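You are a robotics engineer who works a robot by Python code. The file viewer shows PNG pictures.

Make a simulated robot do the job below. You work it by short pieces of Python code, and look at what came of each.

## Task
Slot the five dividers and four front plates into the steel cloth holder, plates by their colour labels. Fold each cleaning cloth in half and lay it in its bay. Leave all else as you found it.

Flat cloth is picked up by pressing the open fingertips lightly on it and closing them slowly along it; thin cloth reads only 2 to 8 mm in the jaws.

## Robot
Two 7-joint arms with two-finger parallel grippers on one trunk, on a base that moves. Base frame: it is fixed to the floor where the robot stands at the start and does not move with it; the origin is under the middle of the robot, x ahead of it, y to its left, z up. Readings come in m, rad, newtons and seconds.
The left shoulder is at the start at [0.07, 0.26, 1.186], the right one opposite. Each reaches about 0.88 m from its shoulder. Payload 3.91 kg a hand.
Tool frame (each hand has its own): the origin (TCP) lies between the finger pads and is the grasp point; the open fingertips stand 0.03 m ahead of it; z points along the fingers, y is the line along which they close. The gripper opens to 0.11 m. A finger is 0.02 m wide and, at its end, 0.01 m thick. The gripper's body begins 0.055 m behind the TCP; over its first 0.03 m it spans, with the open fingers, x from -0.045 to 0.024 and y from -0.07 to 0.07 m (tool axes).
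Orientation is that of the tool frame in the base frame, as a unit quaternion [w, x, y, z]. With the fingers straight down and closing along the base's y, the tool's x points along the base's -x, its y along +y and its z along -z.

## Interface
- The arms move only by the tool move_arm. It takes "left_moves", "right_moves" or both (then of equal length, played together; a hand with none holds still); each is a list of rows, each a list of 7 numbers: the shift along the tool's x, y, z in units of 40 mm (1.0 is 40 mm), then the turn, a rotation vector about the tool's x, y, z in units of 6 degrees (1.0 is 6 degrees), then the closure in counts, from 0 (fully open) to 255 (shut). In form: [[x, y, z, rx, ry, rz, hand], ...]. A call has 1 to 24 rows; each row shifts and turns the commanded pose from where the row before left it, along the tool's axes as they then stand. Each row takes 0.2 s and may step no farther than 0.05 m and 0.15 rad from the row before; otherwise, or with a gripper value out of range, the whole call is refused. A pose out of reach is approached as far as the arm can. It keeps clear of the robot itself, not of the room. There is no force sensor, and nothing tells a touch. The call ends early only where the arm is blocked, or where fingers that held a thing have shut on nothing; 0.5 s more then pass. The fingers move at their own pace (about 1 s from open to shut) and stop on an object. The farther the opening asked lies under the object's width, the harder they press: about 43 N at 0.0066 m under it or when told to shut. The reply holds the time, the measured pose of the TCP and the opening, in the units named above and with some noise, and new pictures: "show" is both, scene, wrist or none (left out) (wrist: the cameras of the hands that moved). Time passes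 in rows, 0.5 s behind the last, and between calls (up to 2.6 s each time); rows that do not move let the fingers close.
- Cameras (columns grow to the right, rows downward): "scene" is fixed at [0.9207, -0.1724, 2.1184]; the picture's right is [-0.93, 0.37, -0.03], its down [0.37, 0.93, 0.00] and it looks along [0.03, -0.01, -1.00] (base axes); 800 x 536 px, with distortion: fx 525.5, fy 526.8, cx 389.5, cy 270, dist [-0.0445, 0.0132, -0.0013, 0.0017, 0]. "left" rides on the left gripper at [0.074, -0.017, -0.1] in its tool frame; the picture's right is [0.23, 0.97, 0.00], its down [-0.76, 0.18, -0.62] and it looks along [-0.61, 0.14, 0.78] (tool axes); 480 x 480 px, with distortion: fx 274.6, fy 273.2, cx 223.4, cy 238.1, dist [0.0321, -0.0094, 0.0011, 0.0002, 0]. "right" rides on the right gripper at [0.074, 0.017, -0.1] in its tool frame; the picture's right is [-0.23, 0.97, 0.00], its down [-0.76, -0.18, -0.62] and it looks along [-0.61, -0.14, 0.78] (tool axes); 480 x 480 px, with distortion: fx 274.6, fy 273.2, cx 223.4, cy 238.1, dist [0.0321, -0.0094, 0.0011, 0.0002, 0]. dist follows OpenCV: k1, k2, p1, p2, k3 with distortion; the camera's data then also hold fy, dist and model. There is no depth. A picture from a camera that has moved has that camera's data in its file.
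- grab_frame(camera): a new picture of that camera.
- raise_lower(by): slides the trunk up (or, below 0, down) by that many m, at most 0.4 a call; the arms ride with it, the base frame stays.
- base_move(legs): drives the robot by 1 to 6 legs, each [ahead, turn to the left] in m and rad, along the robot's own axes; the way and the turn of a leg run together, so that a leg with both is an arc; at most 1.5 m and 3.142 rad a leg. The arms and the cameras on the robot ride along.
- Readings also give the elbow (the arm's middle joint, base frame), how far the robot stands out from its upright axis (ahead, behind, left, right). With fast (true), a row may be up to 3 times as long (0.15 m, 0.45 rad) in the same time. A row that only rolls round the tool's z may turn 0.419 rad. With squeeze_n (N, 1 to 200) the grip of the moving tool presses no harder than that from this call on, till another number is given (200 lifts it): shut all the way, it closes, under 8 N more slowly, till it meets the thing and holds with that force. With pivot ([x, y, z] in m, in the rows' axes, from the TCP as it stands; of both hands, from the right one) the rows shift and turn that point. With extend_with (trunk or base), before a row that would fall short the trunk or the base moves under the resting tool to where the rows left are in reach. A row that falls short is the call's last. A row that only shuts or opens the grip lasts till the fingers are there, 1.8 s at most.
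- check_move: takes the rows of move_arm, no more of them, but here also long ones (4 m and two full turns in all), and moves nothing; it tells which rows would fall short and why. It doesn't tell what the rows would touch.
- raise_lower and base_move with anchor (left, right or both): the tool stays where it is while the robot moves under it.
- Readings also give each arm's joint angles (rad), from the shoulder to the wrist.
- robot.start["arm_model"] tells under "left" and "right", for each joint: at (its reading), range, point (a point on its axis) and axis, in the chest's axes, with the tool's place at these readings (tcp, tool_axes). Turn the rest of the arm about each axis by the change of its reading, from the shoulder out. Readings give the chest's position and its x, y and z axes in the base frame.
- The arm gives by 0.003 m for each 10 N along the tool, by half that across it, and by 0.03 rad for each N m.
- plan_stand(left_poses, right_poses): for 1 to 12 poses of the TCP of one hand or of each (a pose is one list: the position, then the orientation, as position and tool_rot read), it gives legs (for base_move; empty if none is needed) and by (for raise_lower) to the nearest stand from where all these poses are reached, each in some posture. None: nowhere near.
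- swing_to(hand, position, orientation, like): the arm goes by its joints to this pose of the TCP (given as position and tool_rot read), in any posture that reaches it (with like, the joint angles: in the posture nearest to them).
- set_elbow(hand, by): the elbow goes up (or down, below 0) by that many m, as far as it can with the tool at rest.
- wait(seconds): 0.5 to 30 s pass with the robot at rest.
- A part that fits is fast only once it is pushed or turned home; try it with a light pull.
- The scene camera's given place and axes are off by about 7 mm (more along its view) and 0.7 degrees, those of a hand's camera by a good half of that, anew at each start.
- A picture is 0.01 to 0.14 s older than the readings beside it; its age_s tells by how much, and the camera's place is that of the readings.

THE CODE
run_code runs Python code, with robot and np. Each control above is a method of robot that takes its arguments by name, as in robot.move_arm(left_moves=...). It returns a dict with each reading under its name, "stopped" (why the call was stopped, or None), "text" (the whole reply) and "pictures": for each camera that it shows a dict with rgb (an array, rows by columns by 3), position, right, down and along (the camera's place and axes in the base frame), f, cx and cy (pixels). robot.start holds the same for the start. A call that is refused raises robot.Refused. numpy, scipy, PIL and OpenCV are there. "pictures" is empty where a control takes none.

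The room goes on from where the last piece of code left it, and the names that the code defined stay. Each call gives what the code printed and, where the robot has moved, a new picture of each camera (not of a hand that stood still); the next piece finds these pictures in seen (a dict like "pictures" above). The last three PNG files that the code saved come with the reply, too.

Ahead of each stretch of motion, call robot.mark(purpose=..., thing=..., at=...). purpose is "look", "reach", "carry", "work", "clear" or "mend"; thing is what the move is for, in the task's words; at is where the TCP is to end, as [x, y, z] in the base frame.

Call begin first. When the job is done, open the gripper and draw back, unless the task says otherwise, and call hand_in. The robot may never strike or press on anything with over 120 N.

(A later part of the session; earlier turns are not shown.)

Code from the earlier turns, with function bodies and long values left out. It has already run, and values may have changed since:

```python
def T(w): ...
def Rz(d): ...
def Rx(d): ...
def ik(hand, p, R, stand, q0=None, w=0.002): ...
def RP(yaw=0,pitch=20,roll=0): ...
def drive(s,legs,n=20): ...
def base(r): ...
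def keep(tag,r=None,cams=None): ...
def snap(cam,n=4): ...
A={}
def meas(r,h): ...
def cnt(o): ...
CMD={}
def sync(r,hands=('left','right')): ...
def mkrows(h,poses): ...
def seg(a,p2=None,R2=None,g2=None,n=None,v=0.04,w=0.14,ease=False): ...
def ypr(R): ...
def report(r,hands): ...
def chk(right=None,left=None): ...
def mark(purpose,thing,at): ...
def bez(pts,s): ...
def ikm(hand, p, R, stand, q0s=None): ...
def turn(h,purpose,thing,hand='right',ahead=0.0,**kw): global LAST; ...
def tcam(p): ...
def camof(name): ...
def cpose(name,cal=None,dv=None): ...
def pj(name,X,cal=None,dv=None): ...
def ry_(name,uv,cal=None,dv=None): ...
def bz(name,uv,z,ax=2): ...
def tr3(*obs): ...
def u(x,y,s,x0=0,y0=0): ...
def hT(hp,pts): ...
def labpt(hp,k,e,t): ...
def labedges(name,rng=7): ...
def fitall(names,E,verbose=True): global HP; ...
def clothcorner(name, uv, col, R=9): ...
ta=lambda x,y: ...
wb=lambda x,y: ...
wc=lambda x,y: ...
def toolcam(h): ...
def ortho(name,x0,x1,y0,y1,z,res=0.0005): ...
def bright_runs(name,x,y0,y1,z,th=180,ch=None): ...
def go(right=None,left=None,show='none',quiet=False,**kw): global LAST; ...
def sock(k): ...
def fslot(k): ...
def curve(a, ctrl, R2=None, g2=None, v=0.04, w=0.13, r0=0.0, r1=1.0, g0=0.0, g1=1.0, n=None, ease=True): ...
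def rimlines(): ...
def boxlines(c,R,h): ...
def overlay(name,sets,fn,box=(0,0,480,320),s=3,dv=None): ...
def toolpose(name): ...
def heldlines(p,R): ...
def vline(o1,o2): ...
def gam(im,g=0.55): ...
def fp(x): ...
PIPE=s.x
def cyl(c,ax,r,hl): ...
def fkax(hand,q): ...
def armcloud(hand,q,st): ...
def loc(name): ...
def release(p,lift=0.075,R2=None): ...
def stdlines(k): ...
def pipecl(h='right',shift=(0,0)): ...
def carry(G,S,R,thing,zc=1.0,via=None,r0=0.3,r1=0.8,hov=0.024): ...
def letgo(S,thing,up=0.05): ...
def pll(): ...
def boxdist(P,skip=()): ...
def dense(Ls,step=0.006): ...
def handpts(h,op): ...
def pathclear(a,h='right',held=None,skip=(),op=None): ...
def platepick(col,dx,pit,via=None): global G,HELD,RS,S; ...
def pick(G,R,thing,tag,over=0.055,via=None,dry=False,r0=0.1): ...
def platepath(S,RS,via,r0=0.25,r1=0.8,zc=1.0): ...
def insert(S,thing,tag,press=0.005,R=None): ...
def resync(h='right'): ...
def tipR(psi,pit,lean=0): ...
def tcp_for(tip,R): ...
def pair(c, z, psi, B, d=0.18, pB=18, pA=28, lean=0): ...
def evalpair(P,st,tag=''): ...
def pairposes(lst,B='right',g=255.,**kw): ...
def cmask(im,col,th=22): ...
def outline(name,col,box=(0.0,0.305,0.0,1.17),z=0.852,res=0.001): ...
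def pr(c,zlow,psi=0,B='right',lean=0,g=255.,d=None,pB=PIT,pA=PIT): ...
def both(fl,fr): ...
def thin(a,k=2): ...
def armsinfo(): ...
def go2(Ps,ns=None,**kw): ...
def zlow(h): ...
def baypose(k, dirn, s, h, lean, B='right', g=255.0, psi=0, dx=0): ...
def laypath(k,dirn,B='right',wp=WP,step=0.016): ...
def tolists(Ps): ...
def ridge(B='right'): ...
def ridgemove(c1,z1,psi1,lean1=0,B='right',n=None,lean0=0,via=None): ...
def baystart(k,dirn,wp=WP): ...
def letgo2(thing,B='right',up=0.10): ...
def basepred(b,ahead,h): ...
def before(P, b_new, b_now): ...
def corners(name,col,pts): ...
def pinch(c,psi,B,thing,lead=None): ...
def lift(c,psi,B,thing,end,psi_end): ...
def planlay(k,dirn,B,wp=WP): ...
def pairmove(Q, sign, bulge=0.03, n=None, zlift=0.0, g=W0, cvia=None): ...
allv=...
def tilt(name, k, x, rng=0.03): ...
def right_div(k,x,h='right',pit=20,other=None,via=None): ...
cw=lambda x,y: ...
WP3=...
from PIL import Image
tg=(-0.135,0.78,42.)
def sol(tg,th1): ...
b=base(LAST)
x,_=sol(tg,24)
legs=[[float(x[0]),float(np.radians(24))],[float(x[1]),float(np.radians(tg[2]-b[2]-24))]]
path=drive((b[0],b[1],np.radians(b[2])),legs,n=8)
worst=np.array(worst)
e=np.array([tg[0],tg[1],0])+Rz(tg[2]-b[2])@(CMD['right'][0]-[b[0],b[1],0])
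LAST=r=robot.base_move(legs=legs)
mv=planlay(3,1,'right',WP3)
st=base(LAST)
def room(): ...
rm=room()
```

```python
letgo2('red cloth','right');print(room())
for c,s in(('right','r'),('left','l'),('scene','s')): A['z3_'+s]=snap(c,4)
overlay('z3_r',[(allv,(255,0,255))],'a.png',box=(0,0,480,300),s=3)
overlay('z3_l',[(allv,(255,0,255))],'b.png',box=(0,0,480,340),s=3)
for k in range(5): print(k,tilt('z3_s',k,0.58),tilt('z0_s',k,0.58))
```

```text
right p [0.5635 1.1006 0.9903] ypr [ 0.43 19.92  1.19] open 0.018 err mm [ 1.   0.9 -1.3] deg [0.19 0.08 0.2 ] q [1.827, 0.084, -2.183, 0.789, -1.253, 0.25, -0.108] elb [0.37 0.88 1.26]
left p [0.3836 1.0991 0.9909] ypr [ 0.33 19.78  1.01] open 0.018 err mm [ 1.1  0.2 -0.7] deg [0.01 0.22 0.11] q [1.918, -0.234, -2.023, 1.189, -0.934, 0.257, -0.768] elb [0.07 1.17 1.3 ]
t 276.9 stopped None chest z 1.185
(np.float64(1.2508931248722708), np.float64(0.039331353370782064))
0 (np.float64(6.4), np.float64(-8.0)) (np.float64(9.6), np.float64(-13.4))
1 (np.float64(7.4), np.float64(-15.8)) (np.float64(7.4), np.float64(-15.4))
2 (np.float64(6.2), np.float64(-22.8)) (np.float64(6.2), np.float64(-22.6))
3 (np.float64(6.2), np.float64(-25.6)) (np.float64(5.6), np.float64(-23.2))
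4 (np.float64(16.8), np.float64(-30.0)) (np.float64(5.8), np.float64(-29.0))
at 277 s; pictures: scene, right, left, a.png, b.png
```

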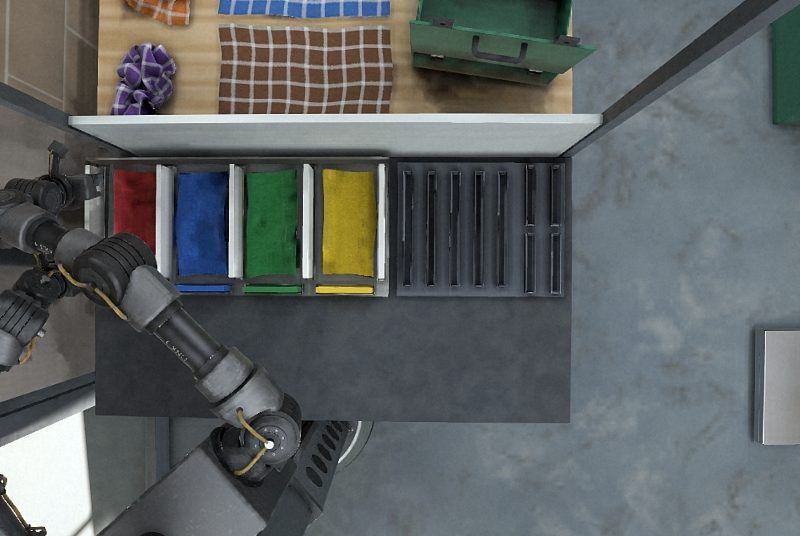

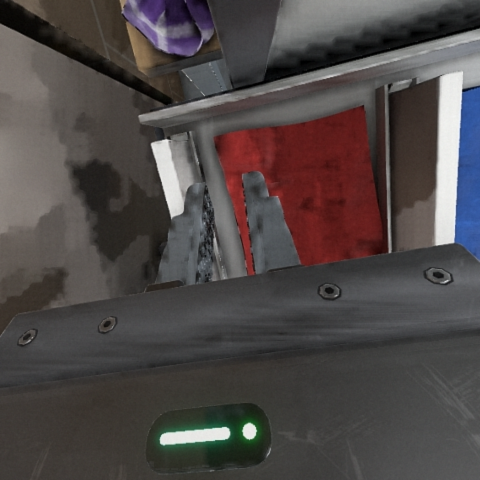

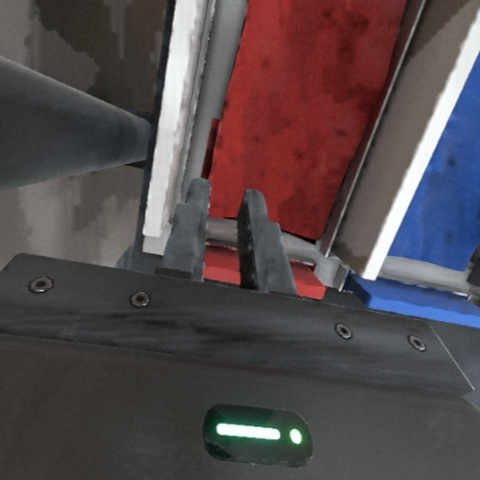

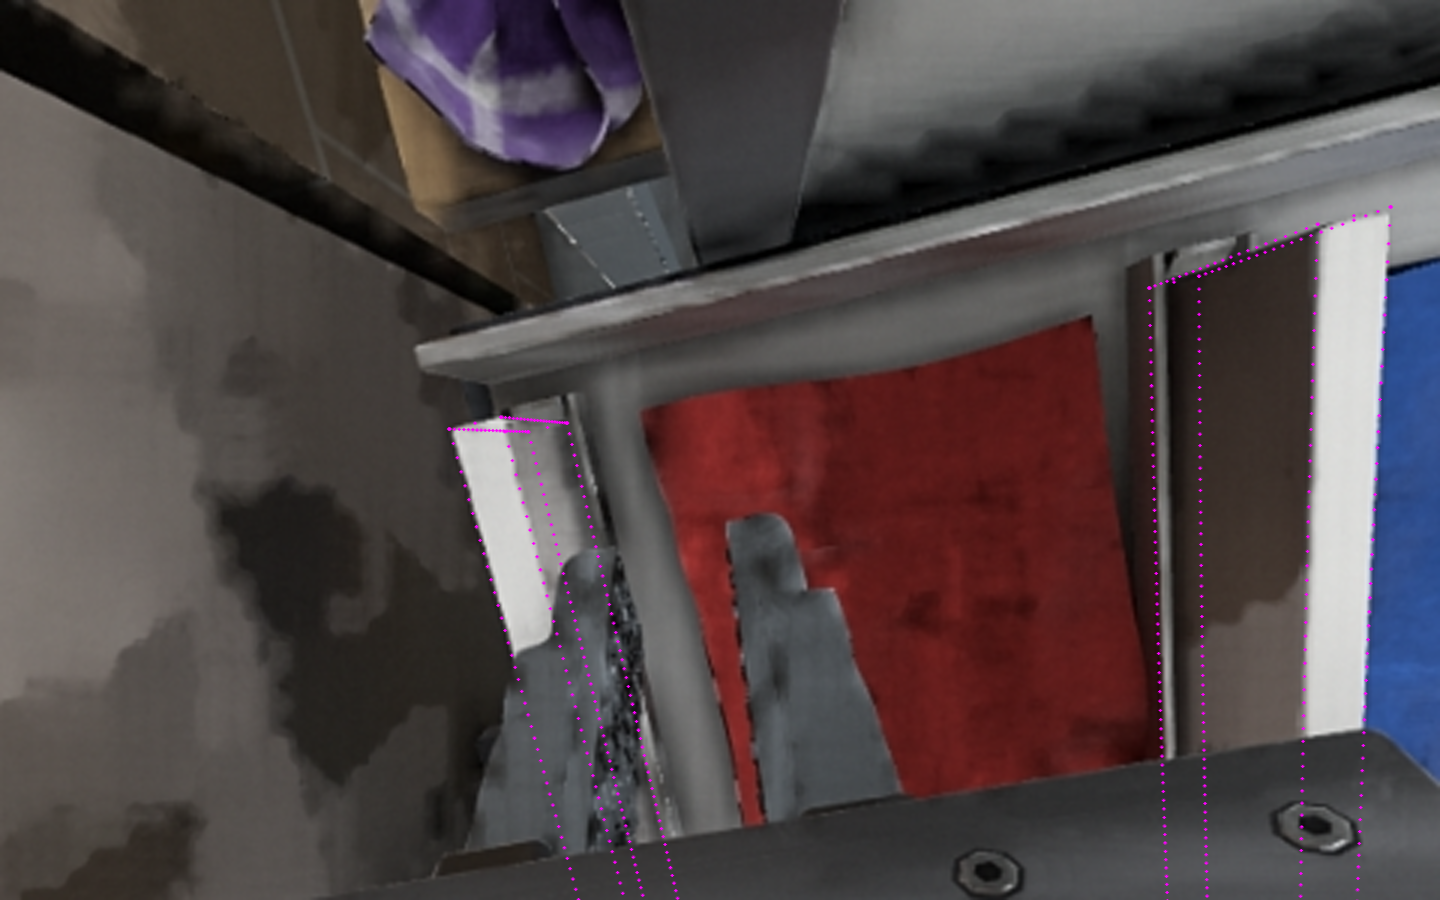

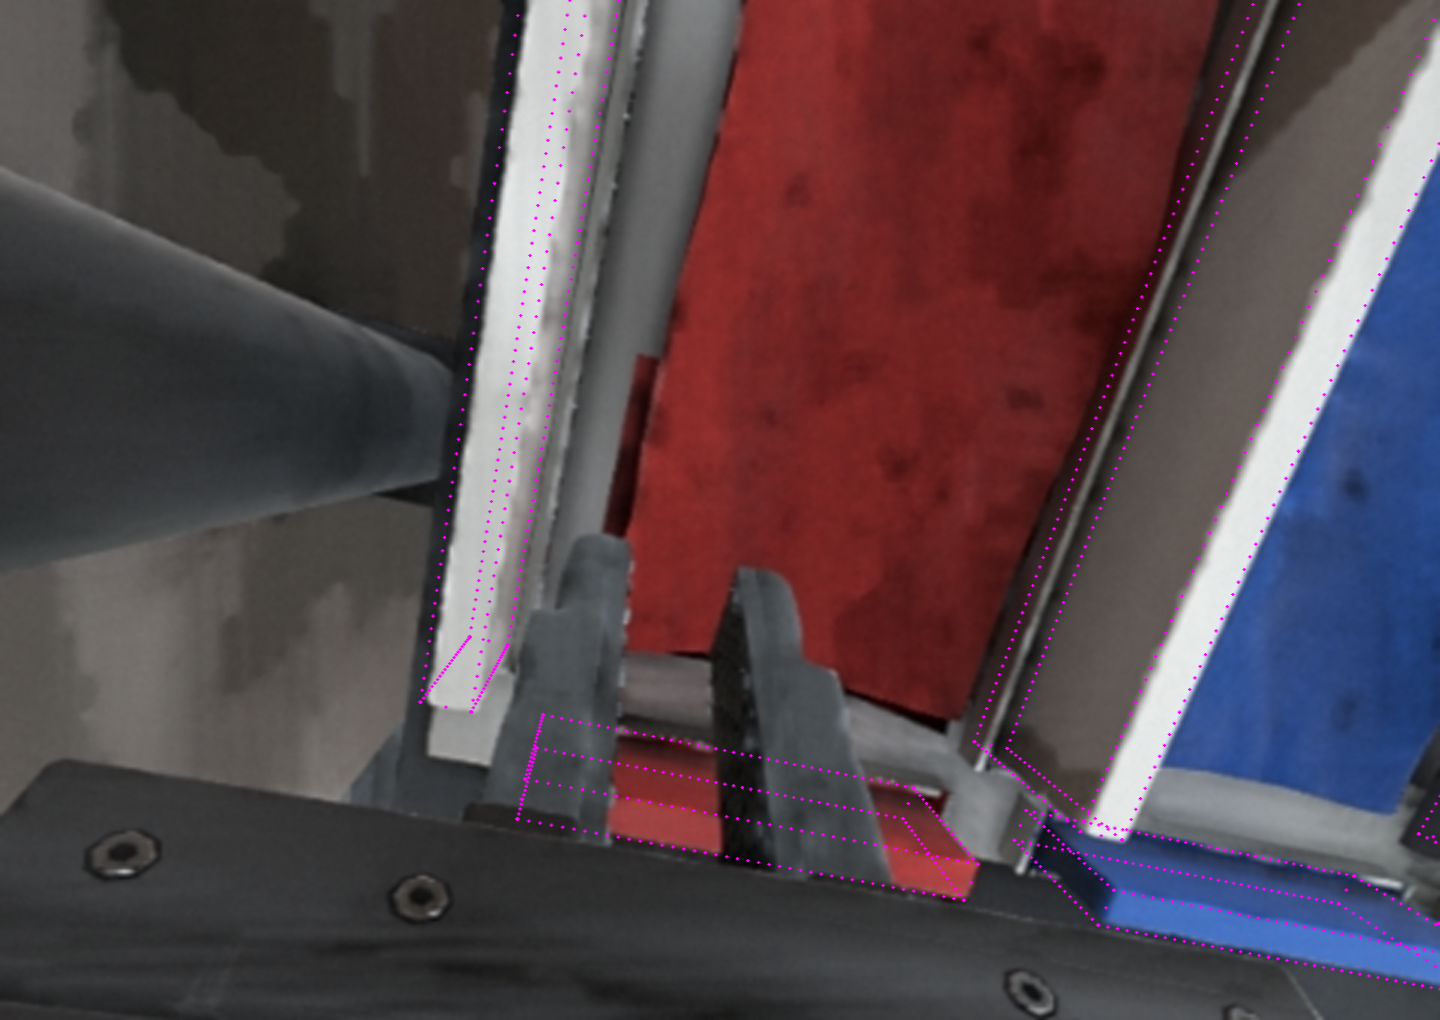

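```python
sh=np.array([-0.15,-0.115,0.07])
mv=both(*[(lambda n,h=h:curve(CMD[h],[CMD[h][0]+[-0.03,-0.03,0.05],CMD[h][0]+sh],CMD[h][1],0.,n=n,v=0.035,g0=0.2)) for h in('left','right')])
for h in mv: print(h,len(mv[h]),pathclear(mv[h],h))
t=robot.check_move(**{h+'_moves':mkrows(h,v) for h,v in mv.items()})['text'];print(t);assert 'every row' in t
mark('clear','red cloth',mv['right'][-1][0]);go(**mv);print(room())
b=base(LAST);e=basepred(b,-0.24,b[2]);print(e,T([0,0,0]))
mark('clear','cloth holder',CMD['right'][0]+[e[0]-b[0],e[1]-b[1],0])
LAST=r=robot.base_move(legs=[[-0.24,0.0]]);sync(r);print(np.round(base(r),4),r['stopped']);report(r,('left','right'))
A['z4_s']=snap('scene',6)
Image.fromarray(A['z4_s']['rgb'][140:320,70:410]).resize((1700,900),Image.LANCZOS).save('a.png')
overlay('z4_s',[(allv,(255,0,255))],'b.png',box=(70,140,410,320),s=5)
for k in range(5): print(k,tilt('z4_s',k,0.58),tilt('z4_s',k,0.40))
```

```text
left 6 (0.0492, 'div4', [0.378, 1.095, 0.997])
right 6 (0.0218, 'board', [0.558, 1.096, 0.997])
every row is in reach
right p [0.4135 0.9854 1.0606] ypr [ 0.48 19.88  0.92] open 0.11 err mm [ 1.   0.7 -1. ] deg [-0.08  0.12  0.25] q [2.218, 0.335, -2.133, 1.906, -1.274, 0.183, 0.613] elb [0.38 0.77 1.39]
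left p [0.2333 0.9849 1.0611] ypr [ 0.35 19.84  1.11] open 0.1096 err mm [ 0.8  1.  -0.5] deg [0.11 0.16 0.13] q [2.14, -0.134, -1.714, 1.925, -1.108, 0.105, -0.182] elb [0.03 1.17 1.38]
t 278.6 stopped None chest z 1.1851
(np.float64(1.2533930142920588), np.float64(0.15139707865589874))
(np.float64(-0.31436359616384374), np.float64(0.618769040364103), np.float64(42.3857790685054), np.float64(1.1851)) [ 0.5518 -0.5158  0.    ]
[-0.3141  0.6209 42.0867  1.185 ] None
left p [0.0576 0.8232 1.0607] ypr [ 0.07 19.87  1.  ] open 0.1096 err mm [0. 0. 0.] deg [0. 0. 0.] q [2.136, -0.133, -1.714, 1.927, -1.107, 0.101, -0.182] elb [-0.15  1.01  1.38]
right p [0.2375 0.8224 1.0601] ypr [ 0.14 20.05  1.01] open 0.11 err mm [0. 0. 0.] deg [0. 0. 0.] q [2.218, 0.337, -2.133, 1.909, -1.274, 0.178, 0.618] elb [0.2  0.6  1.39]
t 281.0 stopped None chest z 1.185
0 (np.float64(6.2), np.float64(-8.0)) (np.float64(7.4), np.float64(-16.6))
1 (np.float64(7.4), np.float64(-15.8)) (np.float64(7.0), np.float64(-15.6))
2 (np.float64(6.2), np.float64(-16.6)) (np.float64(5.8), np.float64(-22.8))
3 (np.float64(6.2), np.float64(-27.2)) (np.float64(6.0), np.float64(-22.0))
4 (np.float64(5.8), np.float64(-15.8)) (np.float64(5.8), np.float64(-30.0))
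at 281 s; pictures: scene, right, left, a.png, b.png
```

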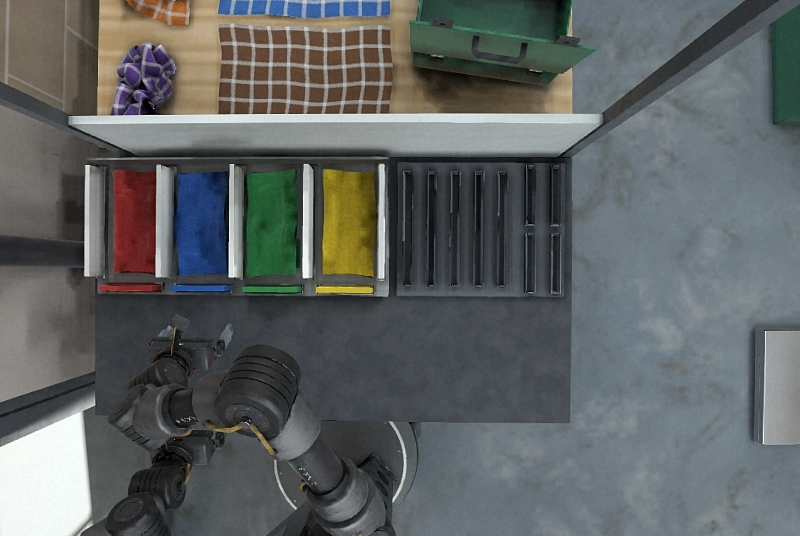

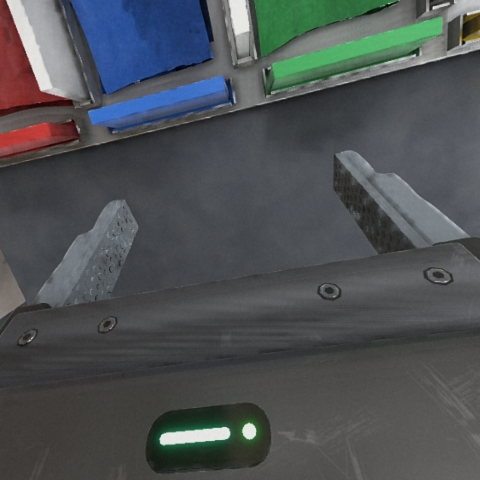

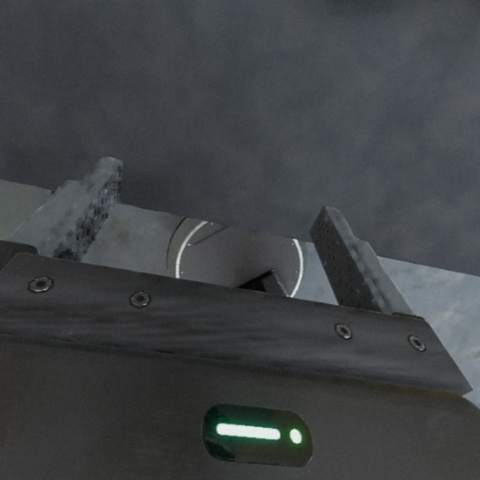

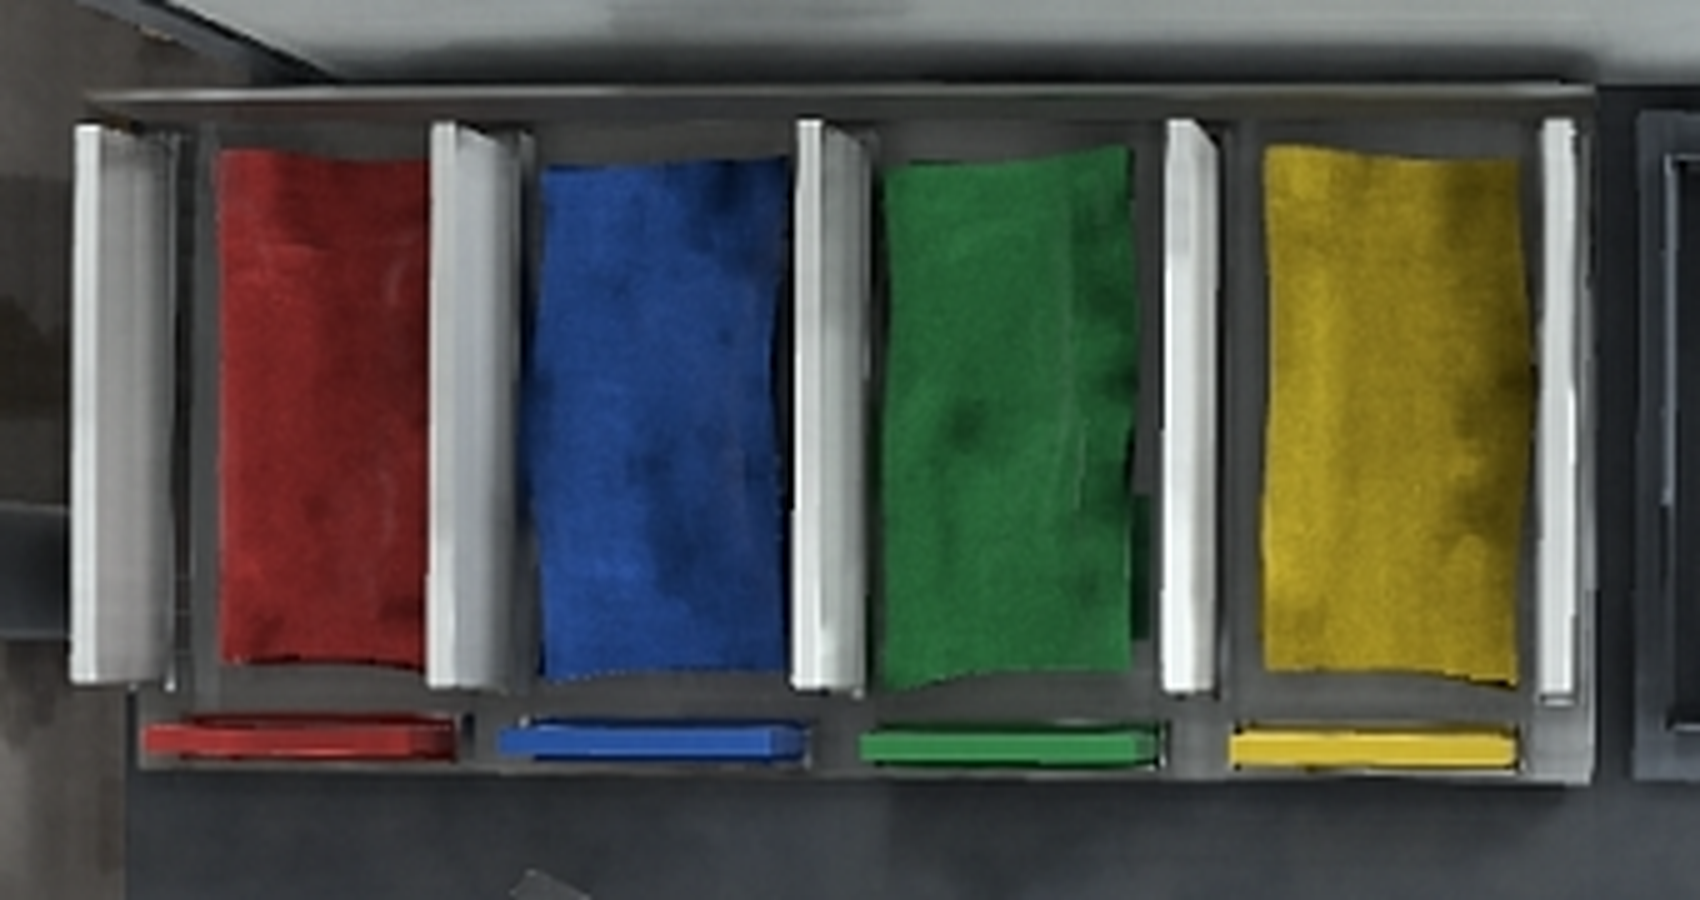

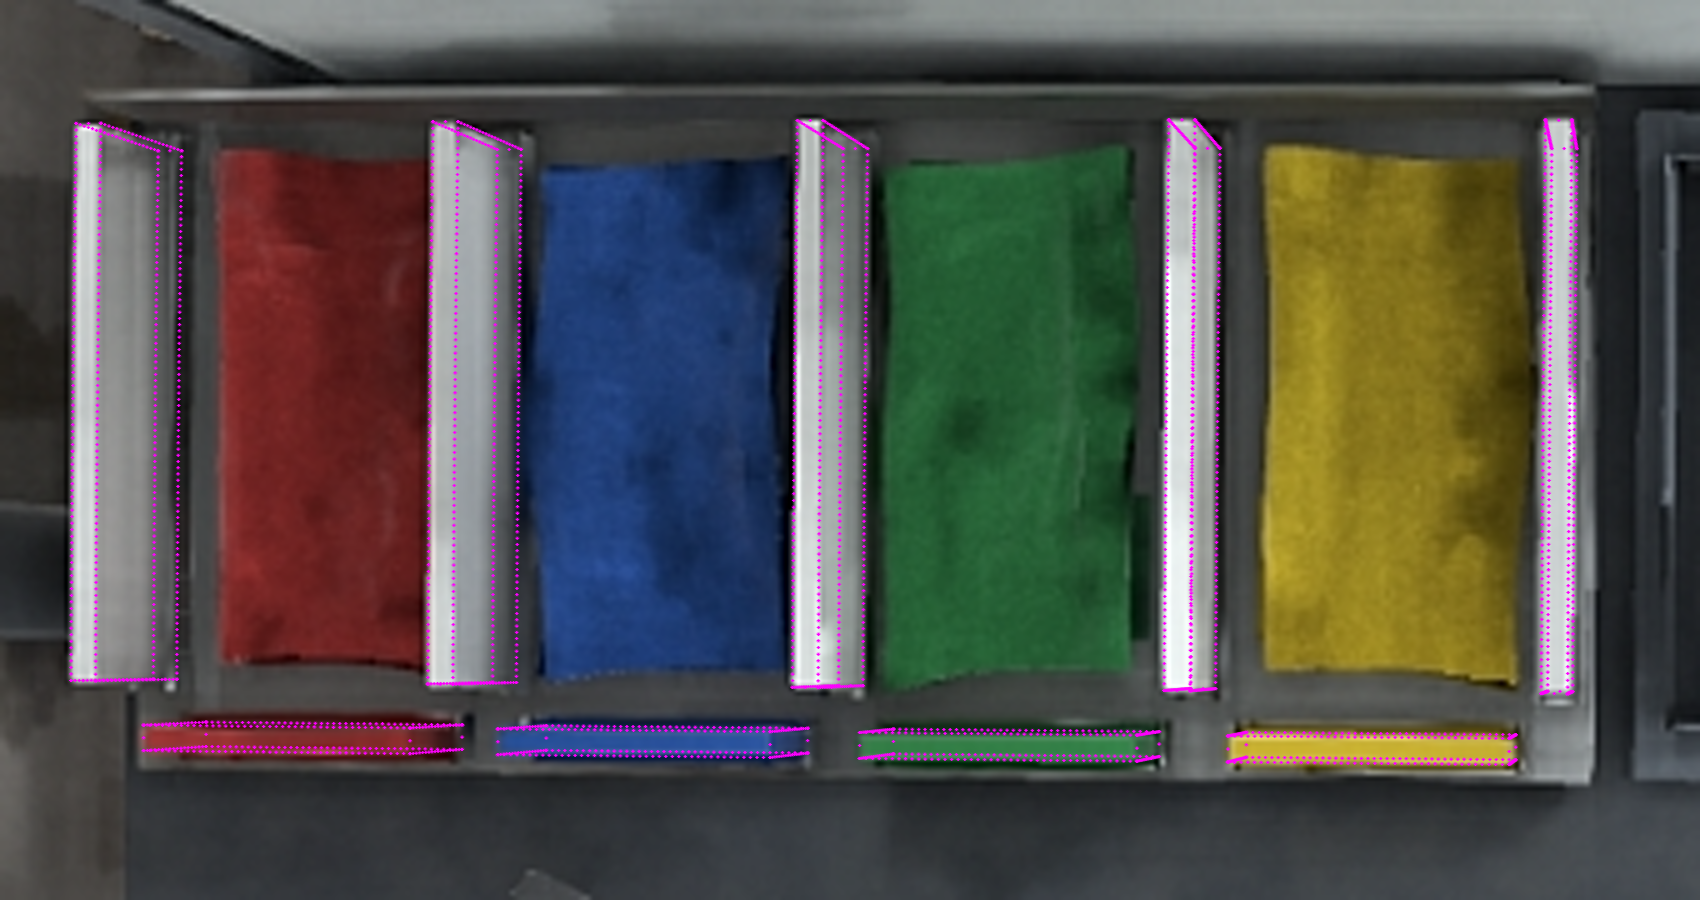

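```python
s0=robot.start['pictures']['scene']['rgb'];s1=A['z4_s']['rgb']
Image.fromarray(np.vstack([s0,s1])).resize((1200,1608),Image.LANCZOS).save('a.png')
```

```text
at 281 s; pictures: a.png
```

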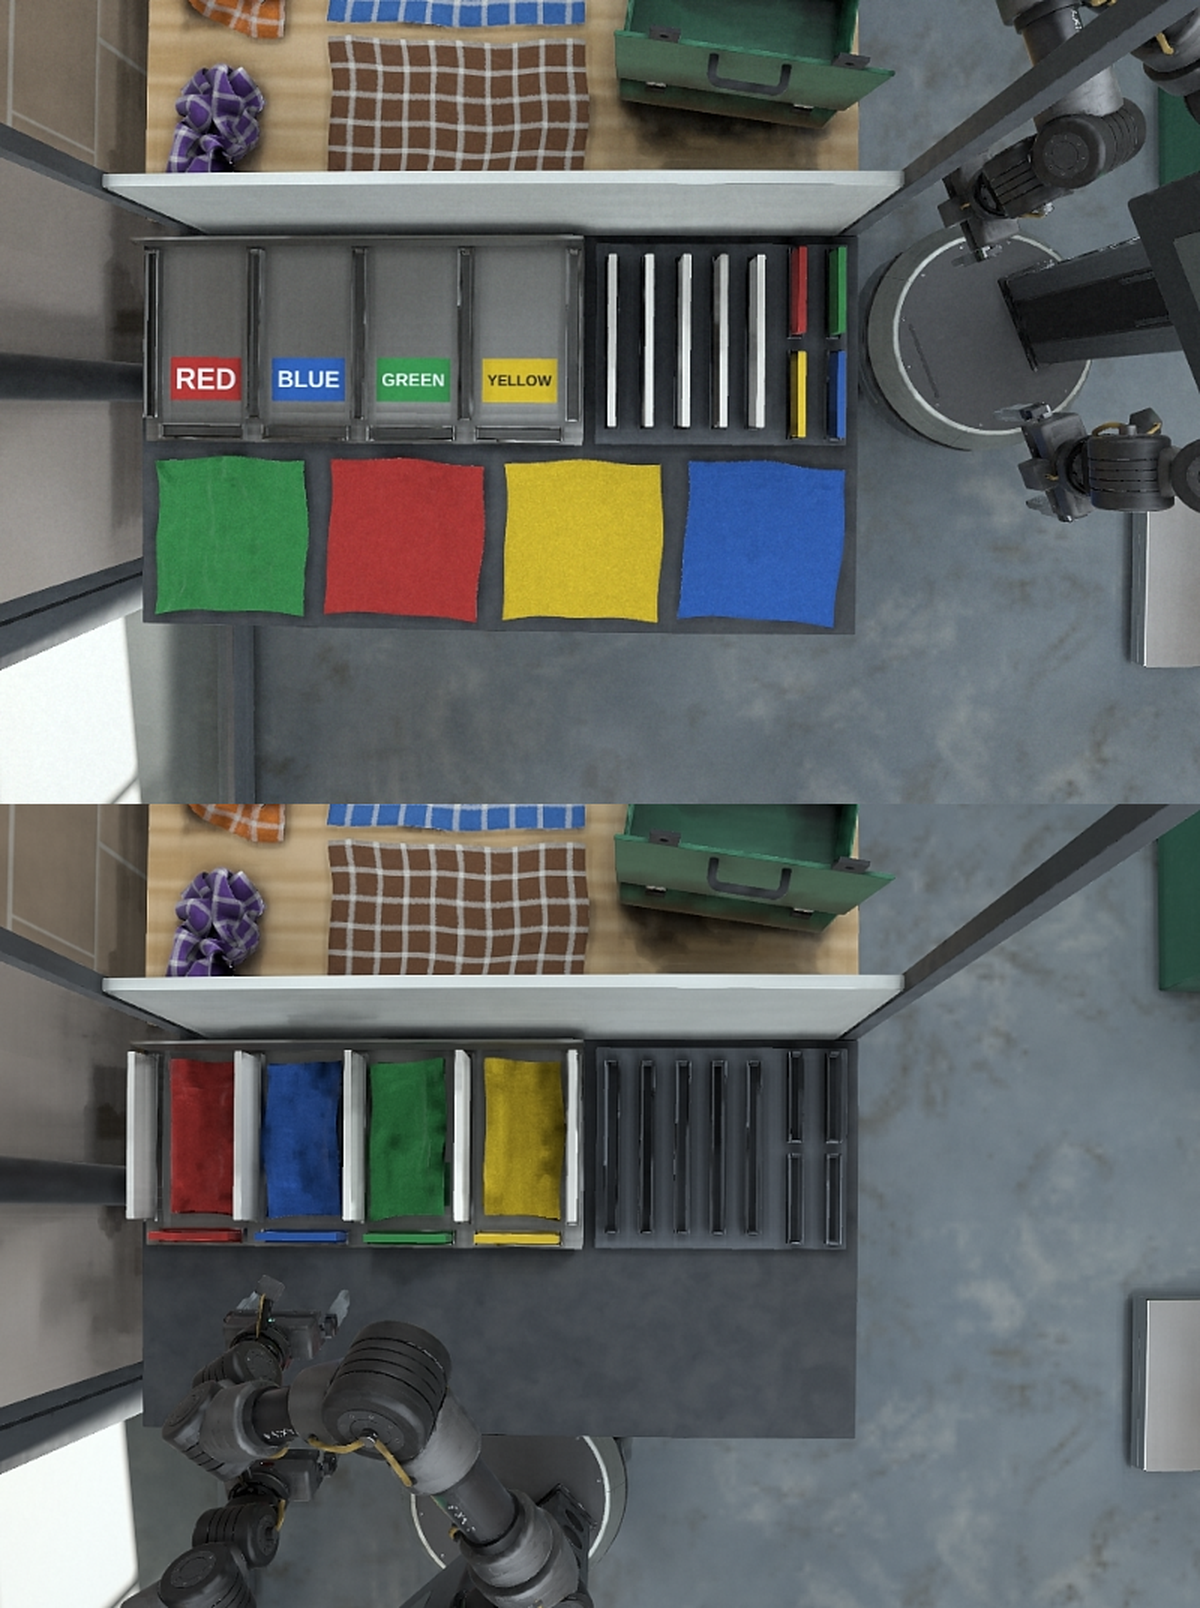

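Request:
hand_in()

```text
Handed in.
```

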